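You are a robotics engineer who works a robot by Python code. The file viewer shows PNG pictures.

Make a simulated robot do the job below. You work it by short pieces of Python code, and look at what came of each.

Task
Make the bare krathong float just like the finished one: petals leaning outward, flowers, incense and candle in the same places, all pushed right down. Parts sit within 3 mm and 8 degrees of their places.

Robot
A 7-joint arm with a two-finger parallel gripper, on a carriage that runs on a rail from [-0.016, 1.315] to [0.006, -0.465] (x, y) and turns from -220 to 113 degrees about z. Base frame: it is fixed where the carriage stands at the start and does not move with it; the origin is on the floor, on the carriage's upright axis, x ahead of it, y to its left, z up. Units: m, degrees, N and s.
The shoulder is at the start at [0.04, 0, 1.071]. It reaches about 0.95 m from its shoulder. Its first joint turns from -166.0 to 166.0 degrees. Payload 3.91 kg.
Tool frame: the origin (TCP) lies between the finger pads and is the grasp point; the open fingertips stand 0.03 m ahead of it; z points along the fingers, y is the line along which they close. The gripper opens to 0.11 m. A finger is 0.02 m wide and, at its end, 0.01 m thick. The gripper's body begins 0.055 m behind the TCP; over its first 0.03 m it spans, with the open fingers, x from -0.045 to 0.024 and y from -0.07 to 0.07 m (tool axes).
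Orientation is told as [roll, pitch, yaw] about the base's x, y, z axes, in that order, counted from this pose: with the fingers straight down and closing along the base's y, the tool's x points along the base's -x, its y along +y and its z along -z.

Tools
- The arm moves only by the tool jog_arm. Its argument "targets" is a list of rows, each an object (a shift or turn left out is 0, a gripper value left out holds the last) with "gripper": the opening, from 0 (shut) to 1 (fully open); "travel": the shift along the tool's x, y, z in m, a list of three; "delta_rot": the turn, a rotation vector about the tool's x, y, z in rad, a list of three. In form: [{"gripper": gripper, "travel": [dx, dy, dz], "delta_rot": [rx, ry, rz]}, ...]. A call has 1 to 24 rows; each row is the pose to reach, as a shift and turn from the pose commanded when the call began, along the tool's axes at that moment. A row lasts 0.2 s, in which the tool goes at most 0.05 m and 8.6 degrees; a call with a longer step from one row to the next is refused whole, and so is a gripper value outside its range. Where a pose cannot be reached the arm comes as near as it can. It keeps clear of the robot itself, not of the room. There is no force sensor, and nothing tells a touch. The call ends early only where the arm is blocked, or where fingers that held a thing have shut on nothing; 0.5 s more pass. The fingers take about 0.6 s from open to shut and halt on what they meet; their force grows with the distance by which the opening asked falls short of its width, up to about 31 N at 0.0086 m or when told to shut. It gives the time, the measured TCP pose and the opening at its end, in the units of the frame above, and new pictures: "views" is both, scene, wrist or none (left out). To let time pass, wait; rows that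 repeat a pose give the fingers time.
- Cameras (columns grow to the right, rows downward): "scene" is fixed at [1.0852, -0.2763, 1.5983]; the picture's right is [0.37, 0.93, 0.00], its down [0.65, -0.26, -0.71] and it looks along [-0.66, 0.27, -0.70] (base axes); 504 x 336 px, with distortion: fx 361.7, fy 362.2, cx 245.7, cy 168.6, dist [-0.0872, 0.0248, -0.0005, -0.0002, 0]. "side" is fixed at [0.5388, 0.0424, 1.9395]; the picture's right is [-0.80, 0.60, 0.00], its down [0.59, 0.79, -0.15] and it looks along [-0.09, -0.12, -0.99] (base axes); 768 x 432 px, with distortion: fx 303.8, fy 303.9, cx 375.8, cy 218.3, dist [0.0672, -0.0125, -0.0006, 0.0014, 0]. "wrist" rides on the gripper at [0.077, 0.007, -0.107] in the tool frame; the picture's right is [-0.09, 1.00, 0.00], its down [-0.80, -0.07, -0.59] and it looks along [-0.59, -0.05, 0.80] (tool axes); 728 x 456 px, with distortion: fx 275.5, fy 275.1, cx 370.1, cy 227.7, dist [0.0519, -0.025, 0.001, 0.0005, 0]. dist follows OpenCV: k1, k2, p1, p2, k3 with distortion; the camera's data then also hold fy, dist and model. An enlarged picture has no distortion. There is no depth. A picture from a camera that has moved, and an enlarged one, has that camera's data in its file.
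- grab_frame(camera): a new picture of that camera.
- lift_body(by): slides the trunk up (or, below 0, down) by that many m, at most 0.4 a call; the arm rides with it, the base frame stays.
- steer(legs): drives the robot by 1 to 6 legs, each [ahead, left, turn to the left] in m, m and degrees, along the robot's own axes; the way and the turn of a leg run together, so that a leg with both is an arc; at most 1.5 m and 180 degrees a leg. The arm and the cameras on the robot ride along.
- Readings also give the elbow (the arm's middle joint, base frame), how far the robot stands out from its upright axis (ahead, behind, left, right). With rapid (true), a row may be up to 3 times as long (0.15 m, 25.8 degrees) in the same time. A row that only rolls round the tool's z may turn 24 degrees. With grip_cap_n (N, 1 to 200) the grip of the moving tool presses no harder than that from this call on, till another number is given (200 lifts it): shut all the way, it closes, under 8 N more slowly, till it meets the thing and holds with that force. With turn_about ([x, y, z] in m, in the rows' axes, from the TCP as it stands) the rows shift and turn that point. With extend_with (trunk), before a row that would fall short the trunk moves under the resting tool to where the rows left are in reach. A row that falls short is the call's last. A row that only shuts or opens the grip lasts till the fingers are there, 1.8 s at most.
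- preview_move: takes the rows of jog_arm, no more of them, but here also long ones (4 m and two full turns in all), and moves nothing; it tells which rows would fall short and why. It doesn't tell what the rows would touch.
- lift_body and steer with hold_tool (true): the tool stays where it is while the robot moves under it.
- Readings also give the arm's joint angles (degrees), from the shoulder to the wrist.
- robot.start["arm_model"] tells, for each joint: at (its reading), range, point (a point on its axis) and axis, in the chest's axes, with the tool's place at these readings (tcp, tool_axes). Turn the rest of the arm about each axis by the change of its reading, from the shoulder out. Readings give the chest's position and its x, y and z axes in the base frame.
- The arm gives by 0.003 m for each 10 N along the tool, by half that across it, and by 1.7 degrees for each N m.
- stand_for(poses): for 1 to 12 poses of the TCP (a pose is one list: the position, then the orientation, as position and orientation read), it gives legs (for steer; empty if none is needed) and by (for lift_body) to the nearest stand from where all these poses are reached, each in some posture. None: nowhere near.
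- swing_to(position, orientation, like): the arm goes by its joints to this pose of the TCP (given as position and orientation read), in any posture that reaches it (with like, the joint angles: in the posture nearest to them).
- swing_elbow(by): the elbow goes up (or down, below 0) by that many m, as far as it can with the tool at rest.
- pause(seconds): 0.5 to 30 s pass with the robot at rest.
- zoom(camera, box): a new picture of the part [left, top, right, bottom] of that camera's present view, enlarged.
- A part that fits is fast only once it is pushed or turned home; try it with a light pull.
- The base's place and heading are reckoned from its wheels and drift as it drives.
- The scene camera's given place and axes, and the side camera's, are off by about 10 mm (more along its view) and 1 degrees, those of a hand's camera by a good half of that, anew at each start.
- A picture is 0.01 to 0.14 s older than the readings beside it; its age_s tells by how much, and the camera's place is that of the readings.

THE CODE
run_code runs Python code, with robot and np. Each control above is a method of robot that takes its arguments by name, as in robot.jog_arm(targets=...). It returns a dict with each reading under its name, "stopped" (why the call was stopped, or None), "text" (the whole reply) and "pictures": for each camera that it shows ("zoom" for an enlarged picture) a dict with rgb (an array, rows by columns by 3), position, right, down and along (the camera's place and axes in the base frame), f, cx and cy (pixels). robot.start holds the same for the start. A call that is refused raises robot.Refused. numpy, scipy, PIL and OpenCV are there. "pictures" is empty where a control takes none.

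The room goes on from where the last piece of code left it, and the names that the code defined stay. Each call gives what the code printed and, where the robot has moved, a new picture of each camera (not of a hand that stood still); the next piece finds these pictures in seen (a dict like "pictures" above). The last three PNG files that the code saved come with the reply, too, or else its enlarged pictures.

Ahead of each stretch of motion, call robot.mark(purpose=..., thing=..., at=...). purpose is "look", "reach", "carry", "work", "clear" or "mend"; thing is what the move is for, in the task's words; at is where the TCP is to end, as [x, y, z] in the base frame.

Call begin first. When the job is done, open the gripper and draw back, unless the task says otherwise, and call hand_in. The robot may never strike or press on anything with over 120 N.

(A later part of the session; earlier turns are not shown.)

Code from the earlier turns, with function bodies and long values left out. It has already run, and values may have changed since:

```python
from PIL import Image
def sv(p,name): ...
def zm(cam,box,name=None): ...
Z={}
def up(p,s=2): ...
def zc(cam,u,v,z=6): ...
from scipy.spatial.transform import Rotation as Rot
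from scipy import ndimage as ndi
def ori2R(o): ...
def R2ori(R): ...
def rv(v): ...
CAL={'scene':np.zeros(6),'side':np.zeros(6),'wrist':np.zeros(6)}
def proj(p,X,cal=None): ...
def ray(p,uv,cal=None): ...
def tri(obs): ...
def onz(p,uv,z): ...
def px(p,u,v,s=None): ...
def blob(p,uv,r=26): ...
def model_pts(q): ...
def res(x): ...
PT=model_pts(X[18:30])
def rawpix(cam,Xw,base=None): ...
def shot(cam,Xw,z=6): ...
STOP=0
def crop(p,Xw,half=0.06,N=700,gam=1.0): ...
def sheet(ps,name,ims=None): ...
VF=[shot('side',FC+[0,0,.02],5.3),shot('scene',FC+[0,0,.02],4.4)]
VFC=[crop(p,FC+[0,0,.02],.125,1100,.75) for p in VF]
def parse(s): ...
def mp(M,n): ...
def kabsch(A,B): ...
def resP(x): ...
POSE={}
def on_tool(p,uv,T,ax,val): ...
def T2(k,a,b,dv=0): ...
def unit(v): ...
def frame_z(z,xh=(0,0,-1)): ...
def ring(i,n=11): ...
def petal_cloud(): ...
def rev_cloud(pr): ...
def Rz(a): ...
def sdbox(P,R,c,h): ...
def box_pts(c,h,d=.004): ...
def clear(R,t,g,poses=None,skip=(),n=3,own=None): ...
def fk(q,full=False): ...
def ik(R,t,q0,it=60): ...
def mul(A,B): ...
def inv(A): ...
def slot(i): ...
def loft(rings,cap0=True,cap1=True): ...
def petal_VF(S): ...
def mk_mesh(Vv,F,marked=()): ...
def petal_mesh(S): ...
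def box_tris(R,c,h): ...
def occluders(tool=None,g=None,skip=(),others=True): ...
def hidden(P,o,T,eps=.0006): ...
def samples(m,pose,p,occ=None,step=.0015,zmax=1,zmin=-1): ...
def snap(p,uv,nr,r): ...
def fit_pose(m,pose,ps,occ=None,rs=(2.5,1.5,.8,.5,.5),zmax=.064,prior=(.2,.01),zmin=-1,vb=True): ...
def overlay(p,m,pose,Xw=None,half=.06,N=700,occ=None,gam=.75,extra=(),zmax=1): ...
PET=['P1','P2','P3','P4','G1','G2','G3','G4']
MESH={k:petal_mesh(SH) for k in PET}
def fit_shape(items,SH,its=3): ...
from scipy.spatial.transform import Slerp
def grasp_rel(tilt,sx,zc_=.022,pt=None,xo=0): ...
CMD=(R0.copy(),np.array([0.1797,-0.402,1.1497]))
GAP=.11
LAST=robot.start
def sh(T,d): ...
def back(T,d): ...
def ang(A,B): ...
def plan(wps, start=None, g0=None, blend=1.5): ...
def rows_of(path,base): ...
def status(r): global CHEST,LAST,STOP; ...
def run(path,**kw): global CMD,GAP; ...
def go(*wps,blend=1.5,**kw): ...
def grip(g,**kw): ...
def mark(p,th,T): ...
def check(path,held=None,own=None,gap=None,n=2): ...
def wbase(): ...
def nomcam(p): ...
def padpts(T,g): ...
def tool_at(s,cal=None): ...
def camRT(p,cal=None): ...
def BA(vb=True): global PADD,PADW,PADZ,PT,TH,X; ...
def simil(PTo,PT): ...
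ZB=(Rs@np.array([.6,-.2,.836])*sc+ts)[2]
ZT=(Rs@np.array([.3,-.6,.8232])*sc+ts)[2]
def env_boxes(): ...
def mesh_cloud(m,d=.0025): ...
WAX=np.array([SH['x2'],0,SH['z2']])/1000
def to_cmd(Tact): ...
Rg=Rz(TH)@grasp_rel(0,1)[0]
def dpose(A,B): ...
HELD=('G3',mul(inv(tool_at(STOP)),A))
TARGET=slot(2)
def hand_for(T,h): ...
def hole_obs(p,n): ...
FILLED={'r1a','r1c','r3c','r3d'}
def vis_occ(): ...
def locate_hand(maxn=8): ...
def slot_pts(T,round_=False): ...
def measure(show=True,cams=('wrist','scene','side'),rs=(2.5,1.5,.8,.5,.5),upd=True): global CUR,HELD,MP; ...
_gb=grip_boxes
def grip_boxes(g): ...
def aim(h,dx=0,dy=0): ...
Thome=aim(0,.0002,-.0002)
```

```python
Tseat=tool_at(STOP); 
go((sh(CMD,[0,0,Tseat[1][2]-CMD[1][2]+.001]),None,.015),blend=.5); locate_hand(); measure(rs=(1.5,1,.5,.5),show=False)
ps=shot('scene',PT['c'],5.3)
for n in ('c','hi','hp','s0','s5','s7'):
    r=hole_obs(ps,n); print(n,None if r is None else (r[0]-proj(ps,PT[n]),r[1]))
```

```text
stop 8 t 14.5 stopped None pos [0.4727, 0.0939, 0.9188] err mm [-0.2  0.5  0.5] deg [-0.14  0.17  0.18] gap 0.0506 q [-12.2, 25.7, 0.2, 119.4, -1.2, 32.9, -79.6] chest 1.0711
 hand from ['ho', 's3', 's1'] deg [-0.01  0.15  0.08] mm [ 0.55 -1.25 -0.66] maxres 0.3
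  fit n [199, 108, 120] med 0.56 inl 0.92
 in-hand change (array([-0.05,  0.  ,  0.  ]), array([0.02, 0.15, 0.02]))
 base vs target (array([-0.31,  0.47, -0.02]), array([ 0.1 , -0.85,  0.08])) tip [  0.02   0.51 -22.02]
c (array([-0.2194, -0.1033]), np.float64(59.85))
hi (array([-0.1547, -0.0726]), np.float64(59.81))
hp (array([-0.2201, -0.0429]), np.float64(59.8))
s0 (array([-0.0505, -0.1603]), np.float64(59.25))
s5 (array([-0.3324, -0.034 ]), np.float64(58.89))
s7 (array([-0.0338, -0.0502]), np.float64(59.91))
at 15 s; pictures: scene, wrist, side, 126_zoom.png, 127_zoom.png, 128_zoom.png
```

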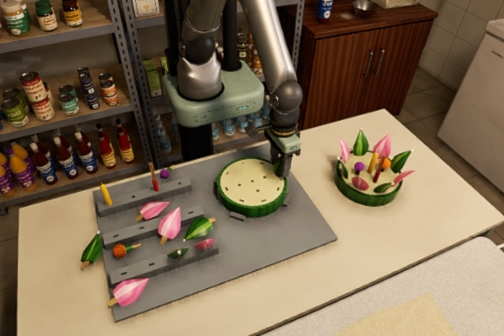

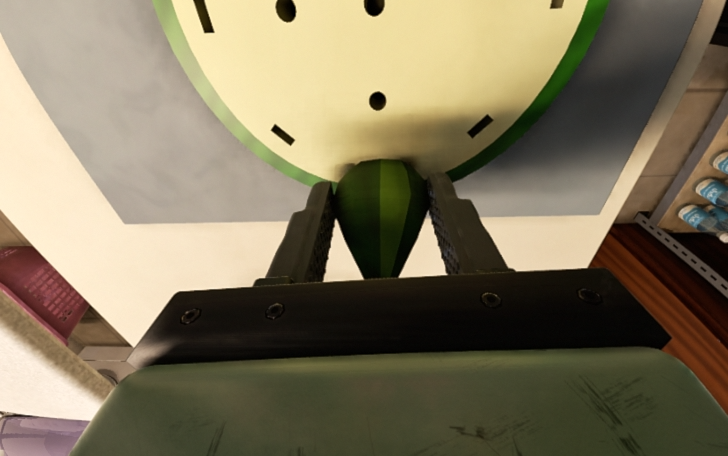

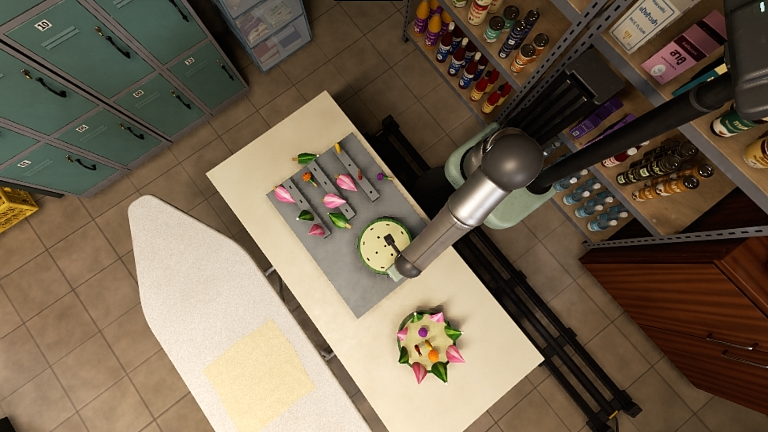

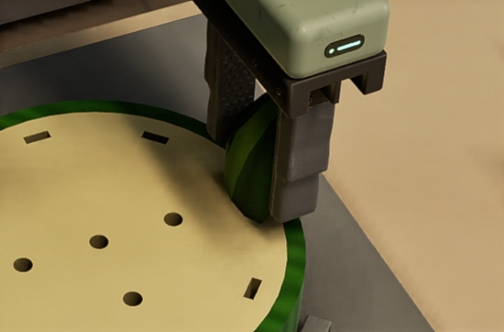

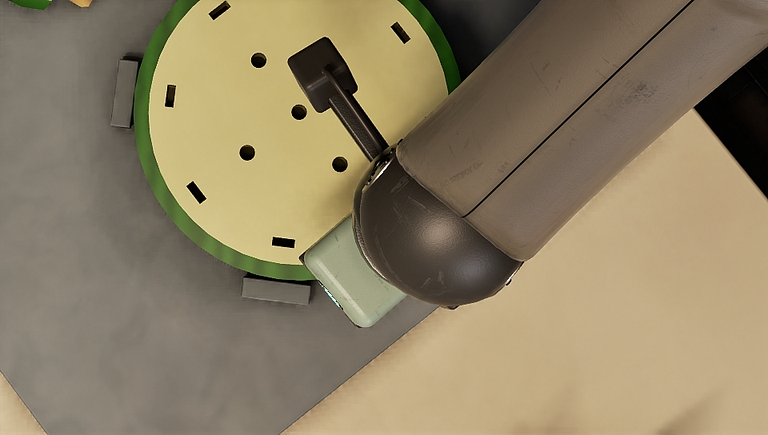

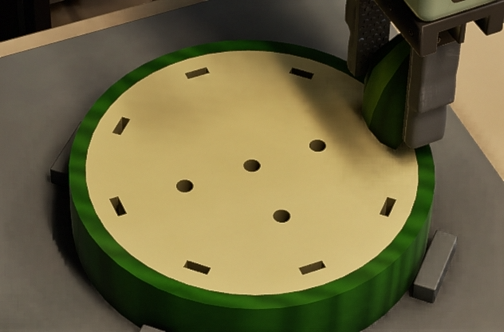

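```python
def tiny(): Image.fromarray(np.zeros((8,8,3),'uint8')).save('t.png')
go((sh(CMD,[0,0,.001]),None,.015),blend=.5); locate_hand(); measure(rs=(1.5,1,.5,.5),show=False)
ps=shot('scene',PT['c'],5.3)
for n in ('ho','hi','hp','s1','s5','s7'):
    r=hole_obs(ps,n); print(n,None if r is None else (r[0]-proj(ps,PT[n]),r[1]))
tiny()
```

```text
stop 9 t 15.0 stopped None pos [0.4735, 0.0937, 0.9204] err mm [0.6 0.3 1.1] deg [-0.14  0.17  0.08] gap 0.0506 q [-12.3, 25.7, 0.2, 119.3, -1.3, 33.2, -79.4] chest 1.0712
 hand from ['ho', 's3', 's1'] deg [-0.03  0.13  0.06] mm [ 0.86 -0.87 -0.54] maxres 0.3
  fit n [201, 105, 121] med 0.54 inl 0.93
 in-hand change (array([ 0.  , -0.  ,  0.01]), array([-0.01, -0.02, -0.03]))
 base vs target (array([0.05, 0.15, 1.11]), array([ 0.07, -0.86,  0.03])) tip [  0.38   0.18 -20.89]
ho (array([-0.2434, -0.1945]), np.float64(59.71))
hi (array([-0.1492, -0.0754]), np.float64(59.76))
hp (array([-0.2155, -0.0441]), np.float64(59.88))
s1 (array([-0.1416, -0.269 ]), np.float64(60.0))
s5 (array([-0.3369, -0.0301]), np.float64(58.86))
s7 (array([-0.0328, -0.0467]), np.float64(59.89))
at 15 s; pictures: scene, wrist, side, t.png
```

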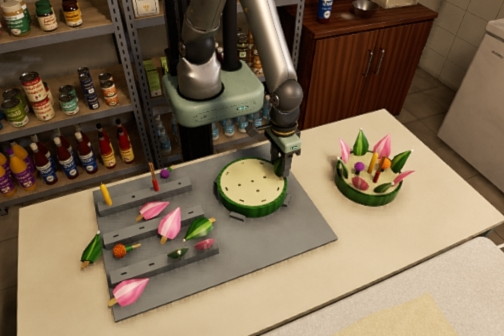

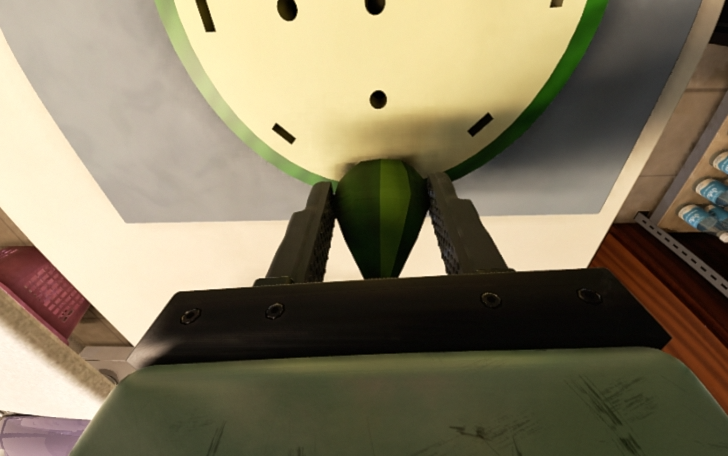

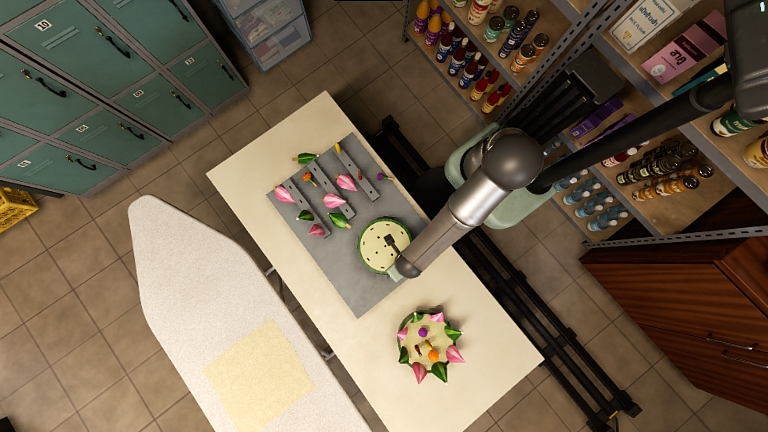

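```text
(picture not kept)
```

```python
zf=ZT+PT['c'][2]-ZB
wick=tri([(VFC[0],(597,626)),(VFC[1],(625,374))]); inc=tri([(VFC[0],(450,725)),(VFC[1],(722,432))]); print(wick,inc,zf, 'rack wick',T2('CA',(317,246),(977,170))[0]-PT['r1a'],T2('IN',(333,953),(995,826),700)[0]-PT['r1c'])
fc=np.r_[wick[0][:2],zf]; d=inc[0]-fc; fth=np.arctan2(d[1],d[0]); print(np.degrees(fth),np.hypot(*d[:2]))
FP=[(Rz(fth+i*np.pi/4),fc+Rz(fth+i*np.pi/4)@[.075,0,0]) for i in range(8)]
m=MESH['P1']
for i in range(8):
    occ=np.vstack([(m['V']@R.T+t)[m['T']] for j,(R,t) in enumerate(FP) if j!=i])
    P=fit_pose(m,FP[i],VF,occ,zmin=.002,vb=False); print(i,dpose(P,FP[i]))
# top plane height of the finished float from its inner rim
from scipy.optimize import least_squares as ls
def rimfit(ps,c0,r0):
    x=np.r_[c0,r0]
    for rr in (3,2,1.5):
        D=[]
        for p in ps:
            a=np.linspace(0,2*np.pi,720); U=np.c_[np.cos(a),np.sin(a),0*a]; uv=proj(p,x[:3]+x[3]*U); tg=np.gradient(uv,axis=0); nr=np.c_[-tg[:,1],tg[:,0]]; nr/=np.linalg.norm(nr,axis=1)[:,None]
            col=lambda r:(lambda q:np.stack([ndi.map_coordinates(p['rgb'][...,c].astype(float),[q[:,1],q[:,0]],order=1) for c in range(3)],-1))(proj(p,x[:3]+r*U))
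            ci,co=col(x[3]-.003),col(x[3]+.003); q,ok=snap(p,uv,nr,rr)
            ok&=(ci[:,0]>90)&(abs(ci[:,1]/(ci[:,0]+1)-.9)<.1)&(co[:,1]>co[:,0]*1.2); D.append((p,U[ok],q[ok],nr[ok]))
        x=ls(lambda x:np.concatenate([((proj(p,x[:3]+x[3]*U)-q)*n).sum(1) for p,U,q,n in D]),x,loss='cauchy',f_scale=.3).x
    return x
print(rimfit(VF,fc,.0875),rimfit([Z['db'],Z['sb']],PT['c'],.0875),PT['c'])
tiny()
```

```text
(array([0.5583, 0.3433, 0.9421]), np.float64(0.00013924614000152346)) (array([0.5955, 0.3346, 0.9599]), np.float64(9.348592121977444e-05)) 0.859243979963158 rack wick [-0.0001  0.0001  0.0815] [-0.0001 -0.      0.1   ]
-13.20020211440499 0.03822832091486647
0 (array([-0.05, -0.01,  0.79]), array([-0.01, -0.24, -0.05]))
1 (array([ 0.05, -0.17,  1.  ]), array([ 0.08, -0.4 ,  0.06]))
2 (array([ 0.06, -0.29,  0.93]), array([-0.2 , -0.66, -0.52]))
3 (array([-0.12, -0.23,  1.1 ]), array([-0.07, -0.58, -0.09]))
4 (array([-0.07, -0.16,  0.81]), array([ 0.18, -0.41,  0.39]))
5 (array([-0.16, -0.09,  1.  ]), array([ 0.06, -0.33, -0.05]))
6 (array([0.09, 0.05, 1.05]), array([-0.04, -0.62, -0.14]))
7 (array([-0.17,  0.02,  1.02]), array([-0.07, -0.11, -0.07]))
[0.5584 0.3434 0.8604 0.0869] [0.4753 0.0097 0.8725 0.087 ] [0.4753 0.0097 0.8722]
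at 15 s; pictures: t.png
```

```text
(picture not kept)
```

```python
mark('work','green petal',aim(0))
go((aim(.0245),None,.05),blend=.5); locate_hand(); measure(rs=(1.5,1,.5,.5),show=False); tiny()
```

```text
stop 10 t 16.1 stopped None pos [0.4738, 0.0928, 0.9422] err mm [ 0.8 -1.2 -0.4] deg [ 0.33 -0.07 -0.29] gap 0.0506 q [-12.9, 23.0, -0.3, 118.5, -2.0, 36.4, -78.2] chest 1.0712
 hand from ['ho', 's3', 's1', 'hi', 's0'] deg [ 0.07  0.02 -0.39] mm [ 1.91 -1.68 -0.05] maxres 0.4
  fit n [247, 132, 171] med 0.74 inl 0.82
 in-hand change (array([-0.1 ,  0.03,  0.38]), array([0.11, 0.45, 0.02]))
 base vs target (array([-0.85, -1.04, 25.35]), array([-0.01,  0.35, -0.42])) tip [-0.98 -1.04  3.35]
at 16 s; pictures: scene, wrist, side, t.png
```

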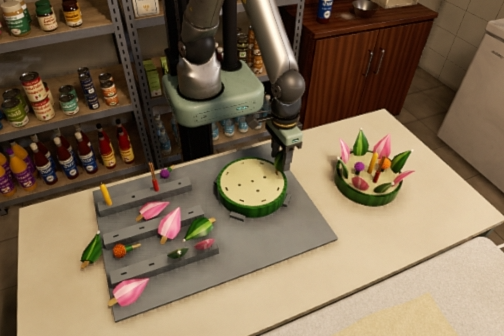

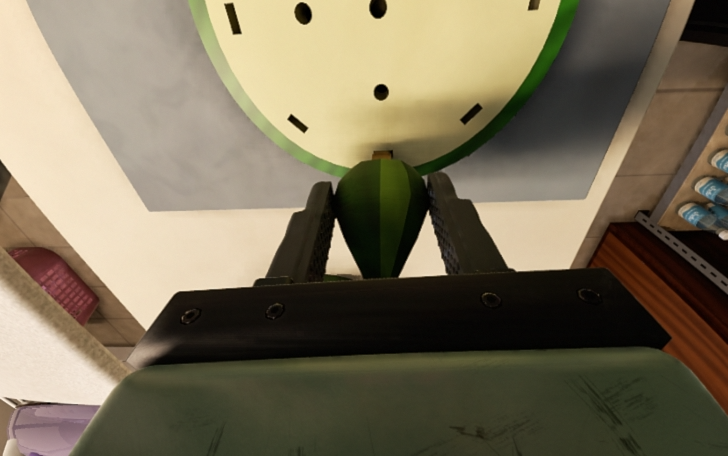

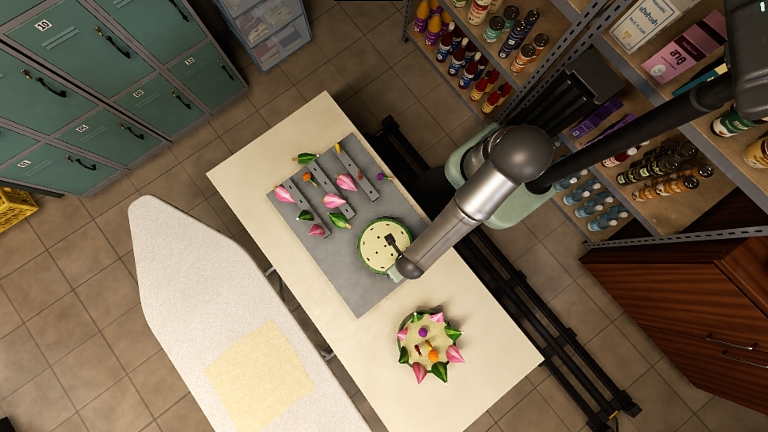

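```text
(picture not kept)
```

```python
def aim_with(h,d,dx=0,dy=0):
    R,t=mul(mul(TARGET,(np.eye(3),np.array([dx,dy,h]))),inv(HELD[1])); return rv(-d[:3])@R,t-d[3:]
dd=(CAL[4]+CAL[5]+CAL[6])/3
go((aim_with(.0232,dd),None,.02),blend=.5); locate_hand(); measure(rs=(1.5,1,.5,.5))
```

```text
stop 11 t 17.0 stopped None pos [0.4732, 0.0917, 0.9408] err mm [ 0.2 -1.7  0.5] deg [-0.23  0.03  0.17] gap 0.0506 q [-12.8, 23.2, -0.1, 118.8, -2.1, 36.0, -78.5] chest 1.0712
 hand from ['ho', 's3', 's1', 'hi', 's0'] deg [-0.23 -0.   -0.04] mm [ 1.64 -1.3   0.29] maxres 0.2
  fit n [245, 132, 171] med 0.61 inl 0.89
 in-hand change (array([ 0.13, -0.01, -0.36]), array([-0.04, -0.04, -0.03]))
 base vs target (array([-0.81, -0.85, 22.99]), array([-0.08,  0.16,  0.04])) tip [-0.87 -0.88  0.99]
at 17 s; pictures: scene, wrist, side, a.png
```

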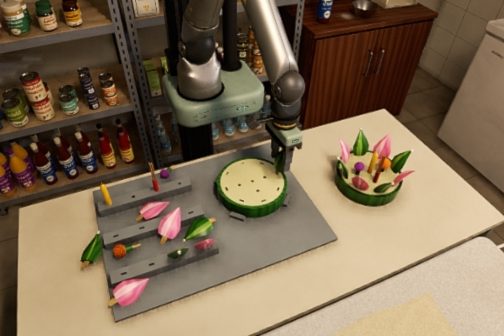

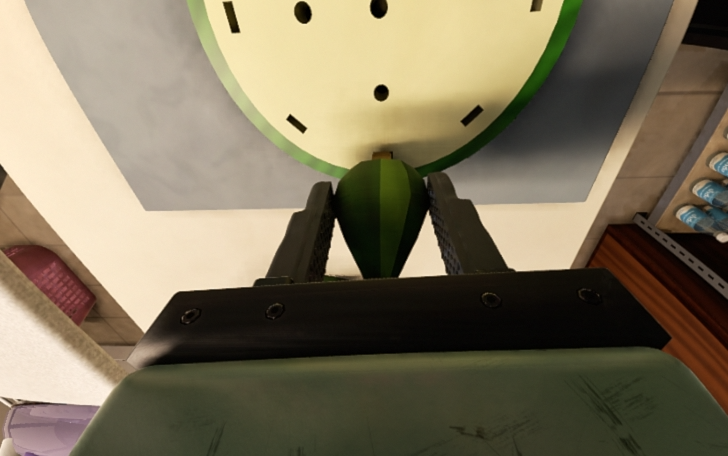

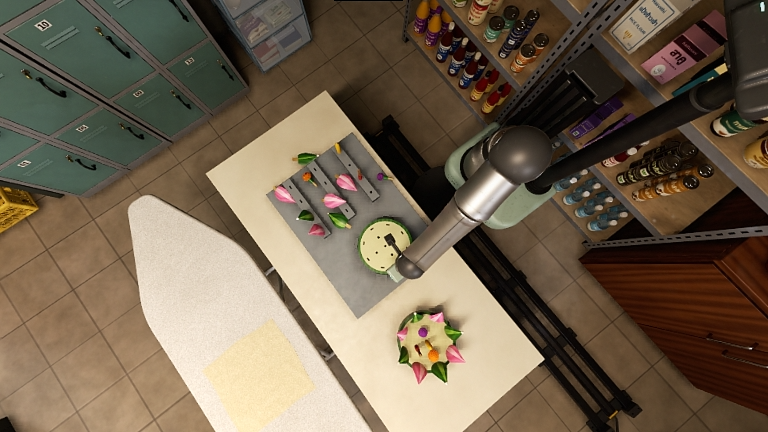

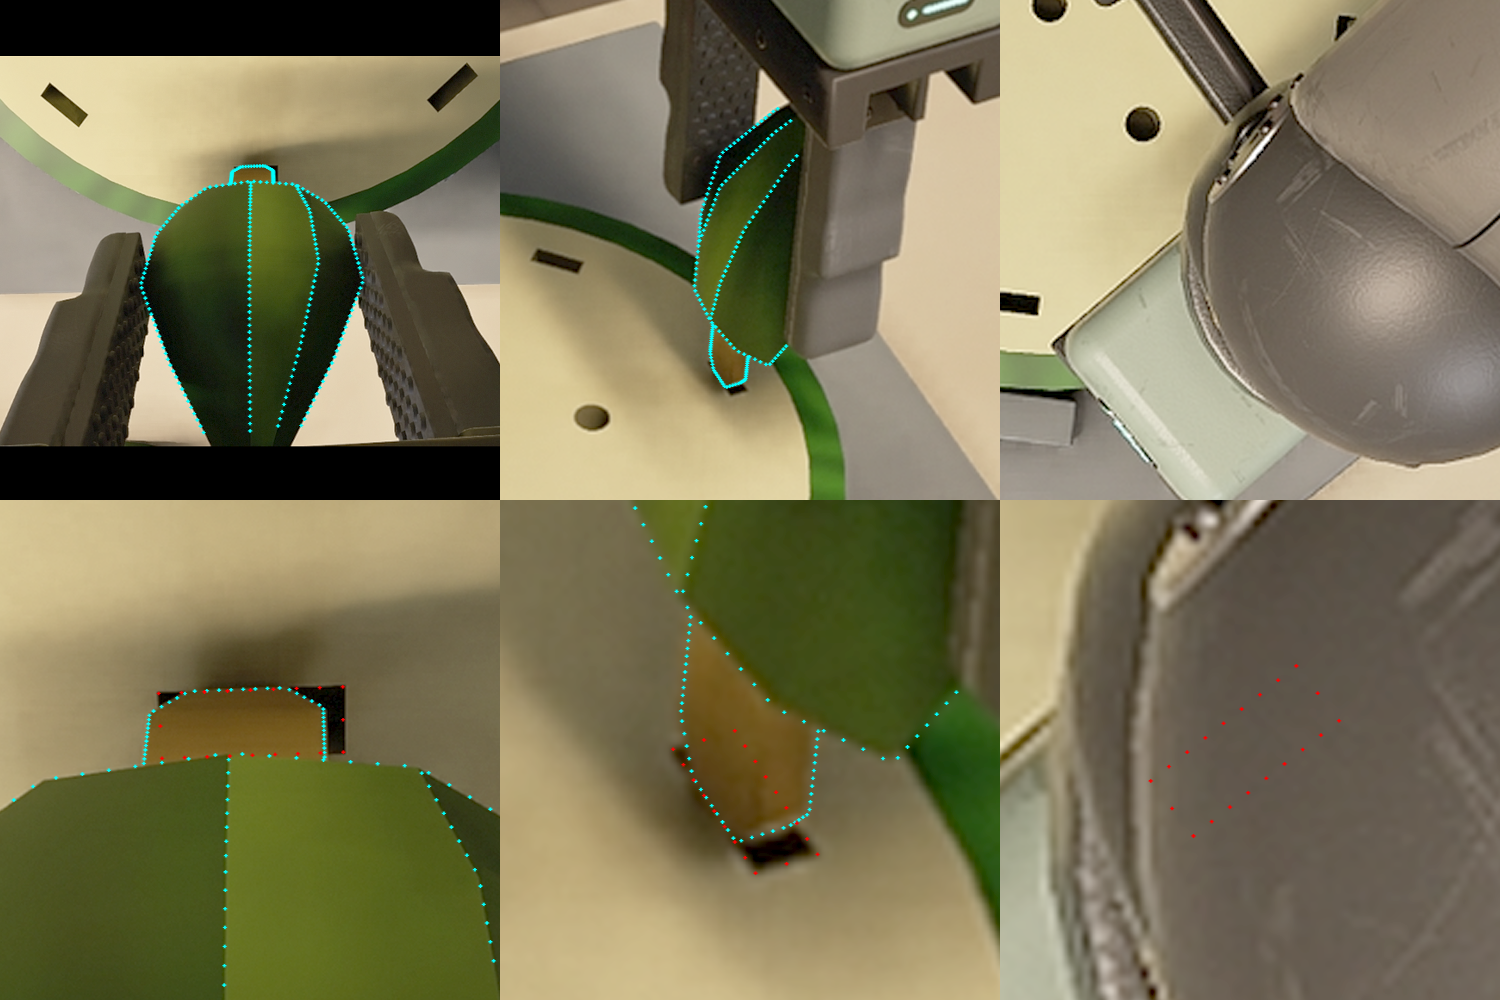

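```python
def enter(h=.0185):
    go((aim(.0226),None,.005),(aim(h),None,.02),blend=.3); locate_hand(); measure(rs=(2,1,.5,.5),show=False)
    return dpose(CUR,TARGET)[0][2]<20.8
if enter():
    Thome=aim(0)
    go((sh(Thome,[0,0,.0015]),None,.035),blend=.3); locate_hand(); measure(rs=(2,1,.5,.5),show=False)
    go((sh(Thome,[0,0,-.008]),None,.02),blend=.3); locate_hand(); measure(rs=(2,1,.5,.5))
else: measure()
```

```text
stop 12 t 18.0 stopped None pos [0.4721, 0.0934, 0.937] err mm [-0.1 -0.7  1.2] deg [ 0.13 -0.33  0.2 ] gap 0.0506 q [-12.5, 23.3, 0.2, 119.5, -1.7, 34.8, -78.9] chest 1.0712
 hand from ['ho', 's3', 's1'] deg [-0.07 -0.28  0.05] mm [-0.01 -0.84  0.76] maxres 0.4
  fit n [232, 117, 146] med 0.69 inl 0.83
 in-hand change (array([-0.  , -0.03,  0.11]), array([-0.05, -0.45,  0.03]))
 base vs target (array([ 0.59,  1.38, 19.06]), array([-0.33, -0.61,  0.12])) tip [ 0.83  1.26 -2.94]
stop 13 t 19.3 stopped None pos [0.4739, 0.0954, 0.9169] err mm [ 0.1  1.4 -1.2] deg [ 0.11 -0.08  0.11] gap 0.0506 q [-13.1, 26.1, -0.2, 118.9, -2.3, 33.4, -77.8] chest 1.0712
 hand from ['ho', 's3', 's1'] deg [ 0.    0.04 -0.26] mm [ 0.62  0.04 -0.8 ] maxres 0.2
  fit n [199, 107, 121] med 0.45 inl 0.93
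 in-hand change (array([-0.34,  0.  , -0.13]), array([-0.01,  0.95, -0.02]))
 base vs target (array([ 0.59, -0.33, -0.2 ]), array([ 0.31,  0.88, -0.32])) tip [  0.26  -0.21 -22.19]
stop 14 t 20.1 stopped None pos [0.4741, 0.0959, 0.9165] err mm [0.3 1.9 7.9] deg [ 0.11 -0.08  0.11] gap 0.0506 q [-13.0, 26.4, 0.0, 118.7, -2.3, 33.3, -77.9] chest 1.0714
 hand from ['ho', 's3', 's1'] deg [ 0.01 -0.01 -0.1 ] mm [0.75 0.6  8.32] maxres 0.2
  fit n [196, 108, 117] med 0.44 inl 0.94
 in-hand change (array([-0.49,  0.05,  0.2 ]), array([0.09, 0.99, 0.  ]))
 base vs target (array([ 0.66, -0.48, -0.37]), array([ 0.35,  1.87, -0.16])) tip [ -0.06  -0.34 -22.36]
at 20 s; pictures: scene, wrist, side, a.png
```

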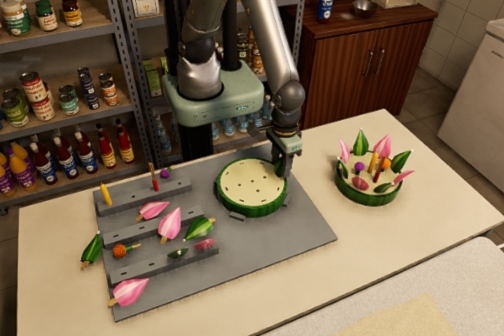

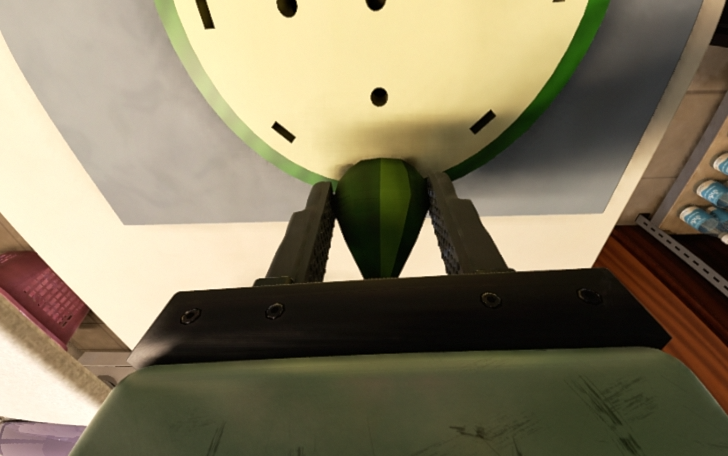

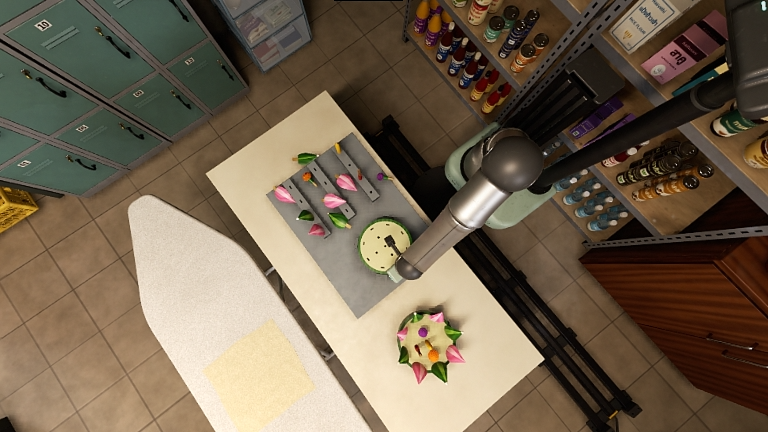

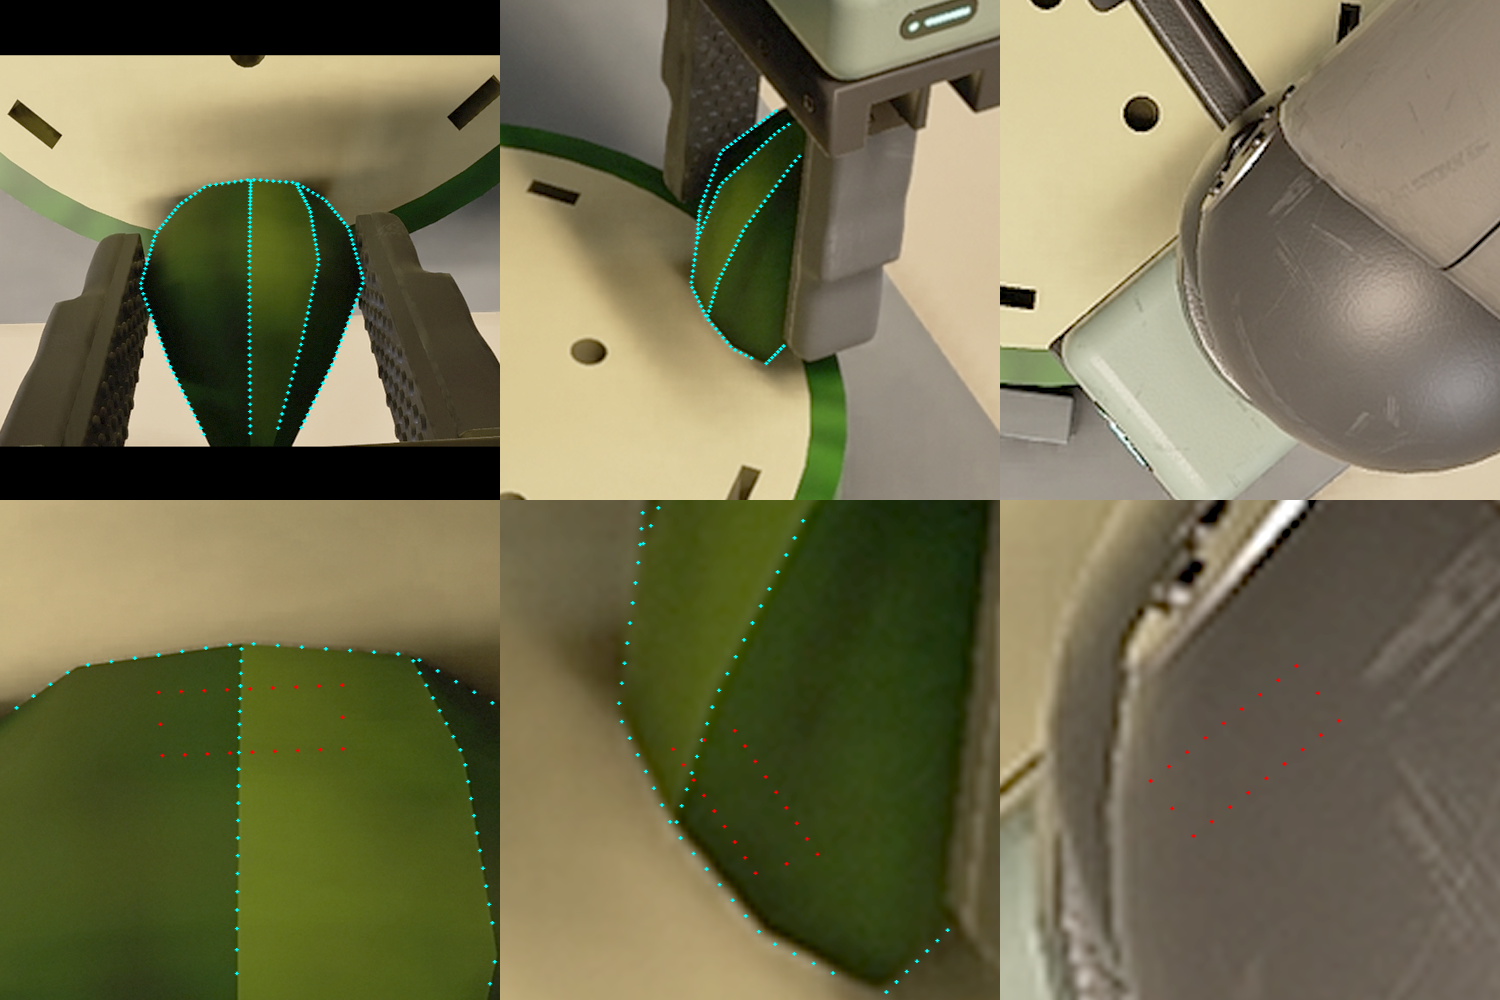

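```python
Tseat=tool_at(STOP)
go((sh(CMD,[0,0,Tseat[1][2]-CMD[1][2]+.0022]),None,.03),blend=.3); locate_hand(); measure(rs=(1.5,1,.5,.5),show=False)
ps=shot('scene',PT['c'],5.3)
for n in ('ho','hi','hp','s1','s5','s7'):
    r=hole_obs(ps,n); print(n,None if r is None else (r[0]-proj(ps,PT[n]),r[1]))
tiny()
```

```text
stop 15 t 21.0 stopped None pos [0.4736, 0.0942, 0.919] err mm [-0.2  0.2 -0.2] deg [ 0.21 -0.08  0.11] gap 0.0506 q [-12.7, 25.8, 0.1, 119.0, -2.2, 33.6, -78.0] chest 1.0711
 hand from ['ho', 's3', 's1'] deg [ 0.03  0.03 -0.09] mm [ 0.42  0.05 -1.01] maxres 0.1
  fit n [196, 106, 119] med 0.55 inl 0.92
 in-hand change (array([0.26, 0.01, 0.05]), array([ 0.04, -0.75, -0.04]))
 base vs target (array([ 0.39, -0.11,  0.85]), array([ 0.43,  1.09, -0.2 ])) tip [ -0.03   0.06 -21.14]
ho (array([-0.1242,  0.0112]), np.float64(59.87))
hi (array([-0.1121,  0.06  ]), np.float64(59.99))
hp (array([-0.129 ,  0.0091]), np.float64(59.95))
s1 (array([-0.0962, -0.013 ]), np.float64(59.63))
s5 (array([-0.1795,  0.0071]), np.float64(58.89))
s7 (array([0.0125, 0.1061]), np.float64(59.99))
at 21 s; pictures: scene, wrist, side, t.png
```

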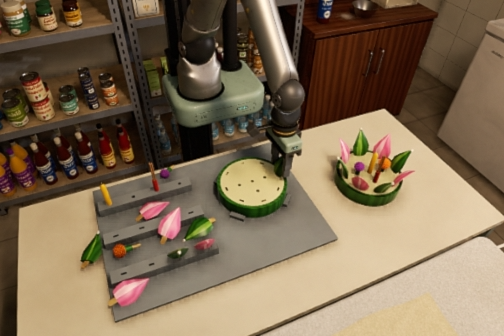

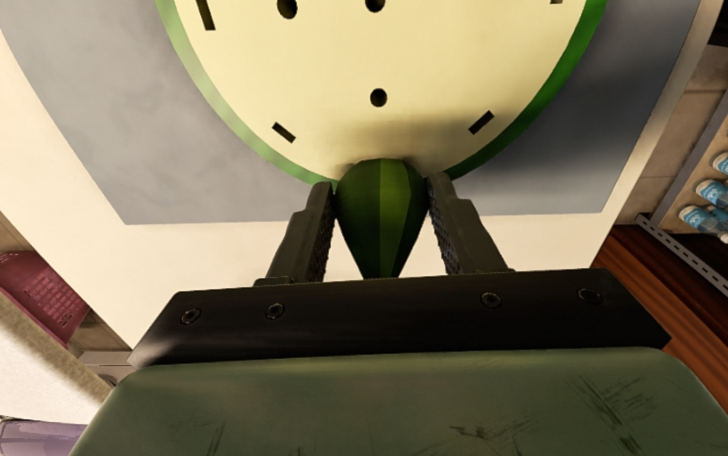

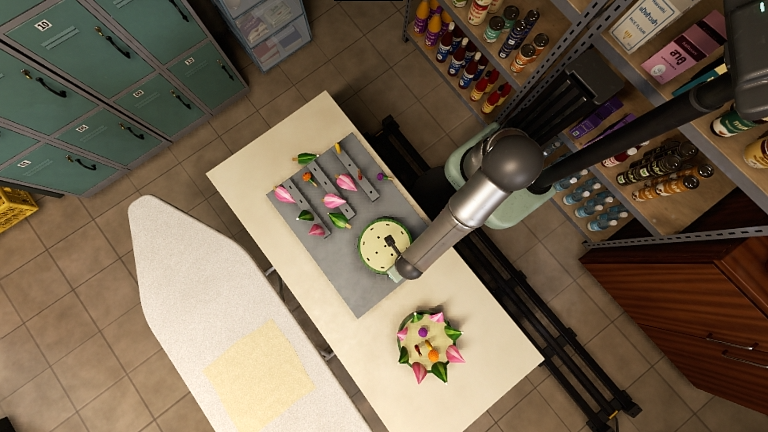

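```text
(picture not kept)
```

```python
go((sh(CMD,[0,0,-.0035]),None,.02),blend=.3)
POSE['G3']=slot(2); FILLED.add('s2'); HELD=None
mark('clear','green petal',sh(CMD,[0,0,.07])); grip(.056)
def wcen(k): return POSE[k][0]@WAX+POSE[k][1]
Tg=(Rg,wcen('G4')+[0,0,.019])
path=plan([(sh(CMD,[0,0,.02]),None,.08),(sh(CMD,[0,0,.075]),None,.2),(sh(Tg,[0,0,.085]),.054,.23),(sh(Tg,[0,0,.025]),None,.12)]); check(path)
def run2(path,i,m1,m2):
    if m1: mark(*m1)
    run(path[:i]); mark(*m2); run(path[i:])
mark('reach','green petal',Tg); run(path)
def status_of(k,T=None,cams=('scene','side')):
    T=T or POSE[k]; c=T[1]+T[0]@[.005,0,.025]; ps=[shot(cm,c) for cm in cams]; occ=occluders(tool_at(STOP),LAST['finger_gap'],skip=[k])
    P=fit_pose(MESH[k],T,ps,occ,zmax=.064 if k in PET else 1); print(k,'vs expected',dpose(P,T)); return P,[overlay(p,MESH[k],P,c,.06,500,occ) for p in ps]
P,ims=status_of('G3')
locate_hand()
def wrist_fit(k,rs=(3,2,1,.5,.5),z=2.6):
    T=POSE[k]; c=T[1]+T[0]@[.005,0,.02]; p=shot('wrist',c,z); occ=occluders(tool_at(STOP),LAST['finger_gap']+.002,skip=[k])
    P=fit_pose(MESH[k],T,[p],occ,rs=rs,zmax=.064 if k in PET else 1); print(k,'wrist vs model',(P[1]-T[1])*1000,dpose(P,T)[1]); return P,overlay(p,MESH[k],P,c,.06,500,occ,.6)
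Pw,im=wrist_fit('G4'); sheet(None,'a.png',ims+[im])
```

```text
stop 16 t 21.8 stopped None pos [0.4736, 0.0944, 0.917] err mm [-0.2  0.4  1.3] deg [ 0.11  0.02 -0.09] gap 0.0506 q [-12.7, 26.1, 0.1, 119.1, -2.3, 33.3, -77.9] chest 1.0713
stop 17 t 22.6 stopped None pos [0.4736, 0.0941, 0.9172] err mm [-0.2  0.1  1.5] deg [ 0.11  0.02 -0.09] gap 0.0564 q [-12.8, 26.2, 0.1, 119.1, -2.4, 33.2, -77.9] chest 1.0713
rows 18 ik err 0.0 q [ 10.  50. -21.  74.  19.  59. -34.] [((1.9, 0), ('tip+', 'G3')), ((2.0, 0), ('tip-', 'G3')), ((6.6, 17), ('tip-', 'G4')), ((6.8, 17), ('tip+', 'G4')), ((7.1, 17), ('tip+', 'P4'))]
stop 18 t 26.6 stopped None pos [0.6264, -0.2384, 0.9305] err mm [ 0.  -0.5  0.6] deg [0.   0.   0.22] gap 0.0537 q [9.4, 50.3, -21.9, 74.0, 19.4, 59.4, -34.9] chest 1.0711
  fit n [204, 190] med 0.54 inl 0.94
G3 vs expected (array([ 0.04,  0.32, -0.01]), array([-0.08,  0.92, -0.61]))
 hand from ['r3b', 'r3a'] deg [-0.04 -0.    0.13] mm [-0.01 -2.18 -0.14] maxres 0.1
  fit n [205] med 0.29 inl 1.0
G4 wrist vs model [ 0.3669  0.0259 -0.5013] [-0.12 -0.11 -0.1 ]
at 27 s; pictures: scene, wrist, side, a.png
```

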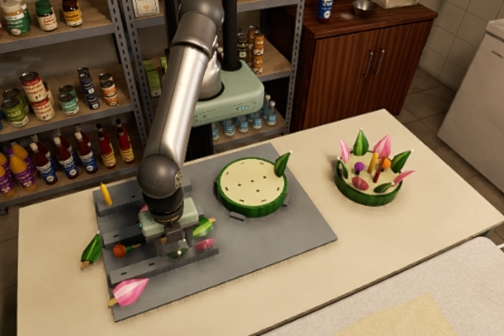

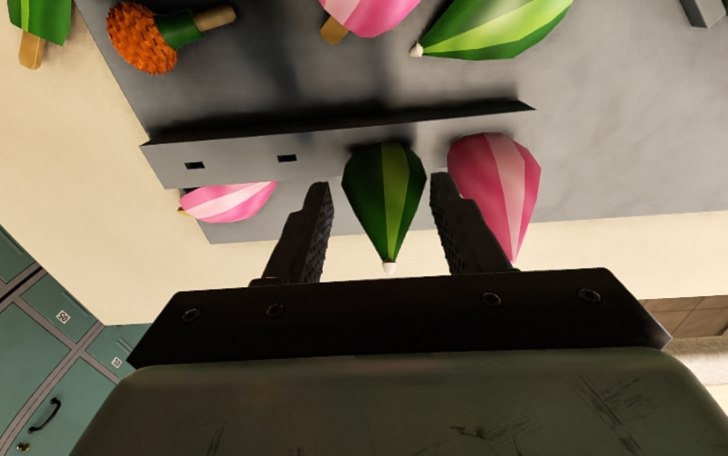

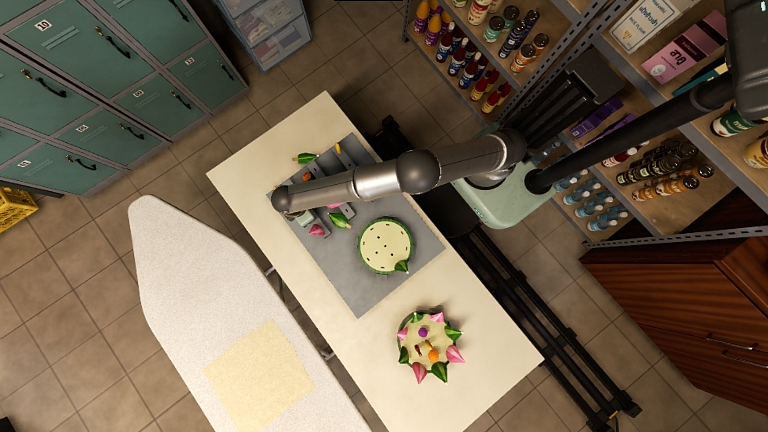

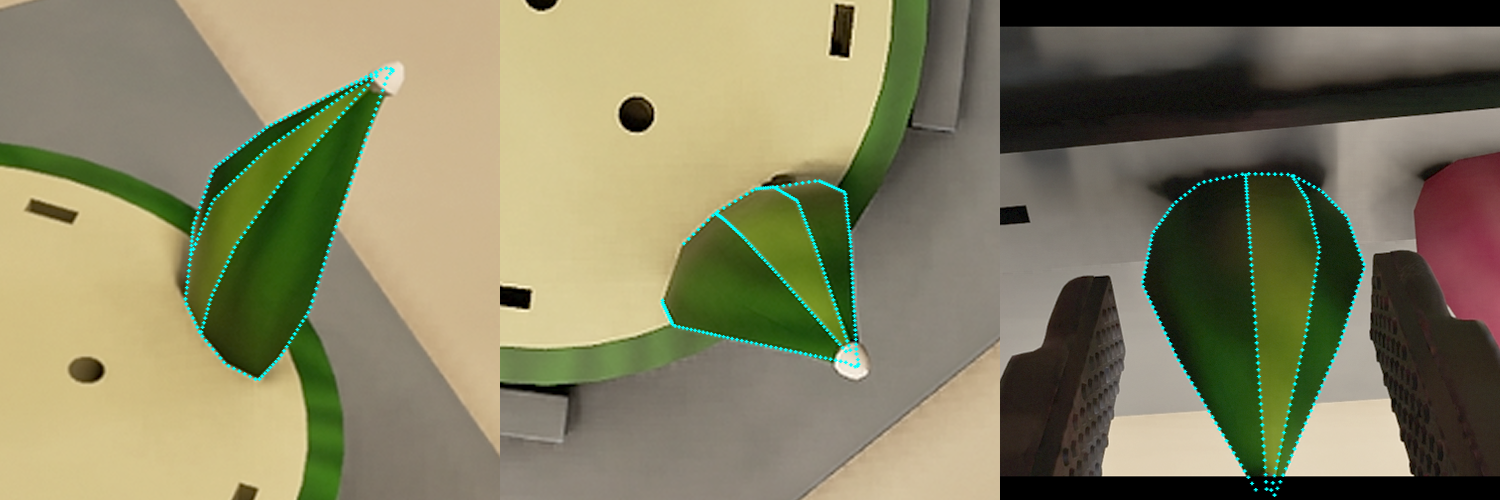

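```python
Tg2=to_cmd(Tg); Tg2=(Tg[0],Tg[1]+.75*(Tg2[1]-Tg[1]))
path=plan([(sh(Tg2,[0,0,.018]),None,.05),(Tg2,None,.05)],blend=.8); run(path+[(Tg2[0],Tg2[1],0.)])
locate_hand(); Pw,im=wrist_fit('G4'); sheet(None,'a.png',[im])
HELD=('G4',mul(inv(tool_at(STOP)),Pw)); print(dpose(HELD[1],inv(grasp_rel(0,1,.019))))
TARGET=slot(4); Th=hand_for(TARGET,.026)
def turn_path(A,B,n,sign):
    # intermediate orientations turning about z in the given sense
    yaw=lambda R: np.arctan2(R[1,1],R[0,1])
    d=(yaw(B[0])-yaw(A[0]))%(2*np.pi)
    if sign<0: d-=2*np.pi
    if sign==0 and d>np.pi: d-=2*np.pi
    Rb=Rz(-d)@B[0]; sl=Slerp([0,1],Rot.from_matrix([A[0],Rb]))
    return [(Rz(d*s)@sl(s).as_matrix(),A[1]*(1-s)+B[1]*s) for s in np.linspace(0,1,n+1)[1:]]
def preview(path):
    ix=np.unique(np.linspace(0,len(path)-1,min(24,len(path))).round().astype(int)); print(robot.preview_move(targets=rows_of([path[i] for i in ix],CMD))['text'])
for sg in (1,-1):
    path=plan([(sh(CMD,[0,0,.03]),None,.06),(sh(CMD,[-.01,0,.10]),None,.2)]+[(T,None,.22) for T in turn_path(sh(CMD,[-.01,0,.10]),sh(Th,[0,0,.04]),4,sg)]+[(Th,None,.08)]); check(path,HELD,gap=.052); preview(path)
```

```text
stop 19 t 28.4 stopped None pos [0.6275, -0.2364, 0.9045] err mm [ 1.1 -0.2 -0.5] deg [-0.1   0.1  -0.18] gap 0.0506 q [9.6, 52.1, -21.3, 74.6, 19.9, 57.0, -34.7] chest 1.071
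 hand from ['r3b', 'r3a'] deg [ 0.07 -0.01 -0.2 ] mm [ 0.43 -2.3   0.26] maxres 0.2
  fit n [182] med 0.27 inl 0.99
G4 wrist vs model [ 0.1967 -0.3807 -0.0542] [ 0.36 -0.18 -0.71]
(array([-1.29,  0.22, -0.13]), array([ 0.35,  1.97, -0.43]))
rows 31 ik err 0.0 q [  23.   16.   27.  132.  -11.   36. -169.] [((0.9, 0), ('tip+', 'P4')), ((4.4, 0), ('fin+', 'P4')), ((10.7, 0), ('held', 'P4')), ((20.8, 0), ('tip+', 'rack3')), ((20.8, 0), ('tip-', 'rack3'))]
every row is in reach
rows 31 ik err 0.0 q [-60.  33. -70. 132.  44.  47. 138.] [((0.9, 0), ('tip+', 'P4')), ((4.4, 0), ('fin+', 'P4')), ((10.7, 0), ('held', 'P4')), ((20.8, 0), ('tip+', 'rack3')), ((20.8, 0), ('tip-', 'rack3'))]
every row is in reach
at 28 s; pictures: scene, wrist, side, a.png
```

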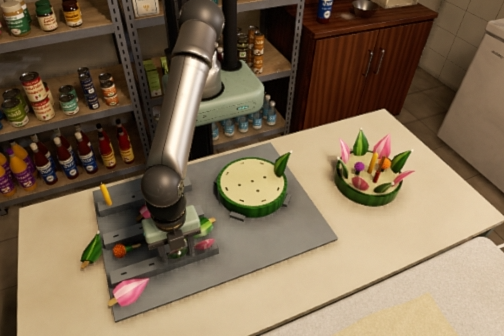

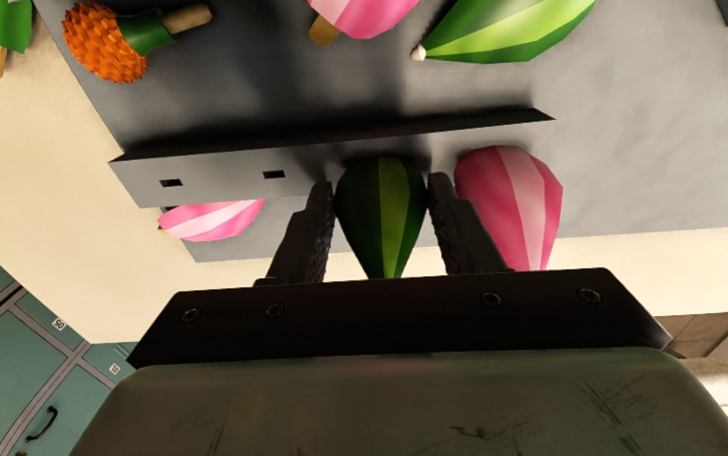

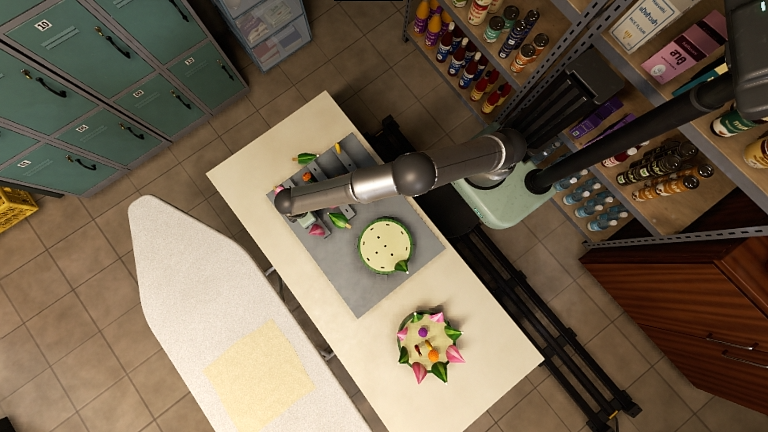

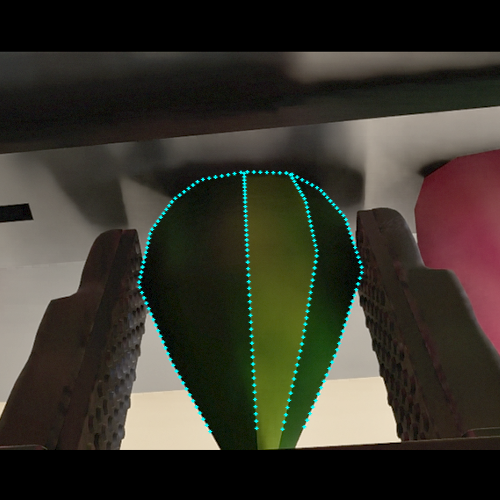

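```python
def run(path,split=None,**kw):
    global CMD,GAP
    n=len(path); idx=[0,n] if n<=24 else ([0,split or max(n-24,5),n] if n<=48 else np.linspace(0,n,4).astype(int))
    for a,b in zip(idx[:-1],idx[1:]):
        r=robot.jog_arm(targets=rows_of(path[a:b],CMD),**kw); CMD=path[b-1][:2]; GAP=path[b-1][2]; status(r)
        if r['stopped']: print(r['text']); raise RuntimeError('stopped')
    return r
path=plan([(sh(CMD,[0,0,.03]),None,.06),(sh(CMD,[-.01,0,.10]),None,.2)]+[(T,None,.22) for T in turn_path(sh(CMD,[-.01,0,.10]),sh(Th,[0,0,.04]),4,1)]+[(Th,None,.08)])
mark('carry','green petal',hand_for(TARGET,0)); run(path); FILLED.discard('r3c')
locate_hand(); measure()
```

```text
stop 20 t 30.4 stopped None pos [0.5994, -0.2165, 1.0034] err mm [ 1.4 -0.5 -0. ] deg [ 0.01  0.28 -0.19] gap 0.0506 q [8.7, 39.4, -19.5, 80.5, 13.8, 62.6, -45.9] chest 1.071
stop 21 t 35.6 stopped None pos [0.3927, 0.0086, 0.9456] err mm [-0.8 -0.2 -0. ] deg [-0.16  0.12  0.09] gap 0.0506 q [22.1, 15.7, 25.8, 132.3, -10.9, 35.9, -169.1] chest 1.0709
 hand from ['s5', 's3', 'r1d'] deg [-0.09  0.01 -0.01] mm [-0.2  -0.35  0.36] maxres 0.0
  fit n [243, 129, 228] med 0.45 inl 0.95
 in-hand change (array([0.17, 0.05, 0.1 ]), array([ 0.12, -0.29,  0.06]))
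 base vs target (array([ 0.38,  0.48, 26.47]), array([ 0.21, -0.3 ,  0.04])) tip [0.5  0.56 4.47]
at 36 s; pictures: scene, wrist, side, a.png
```

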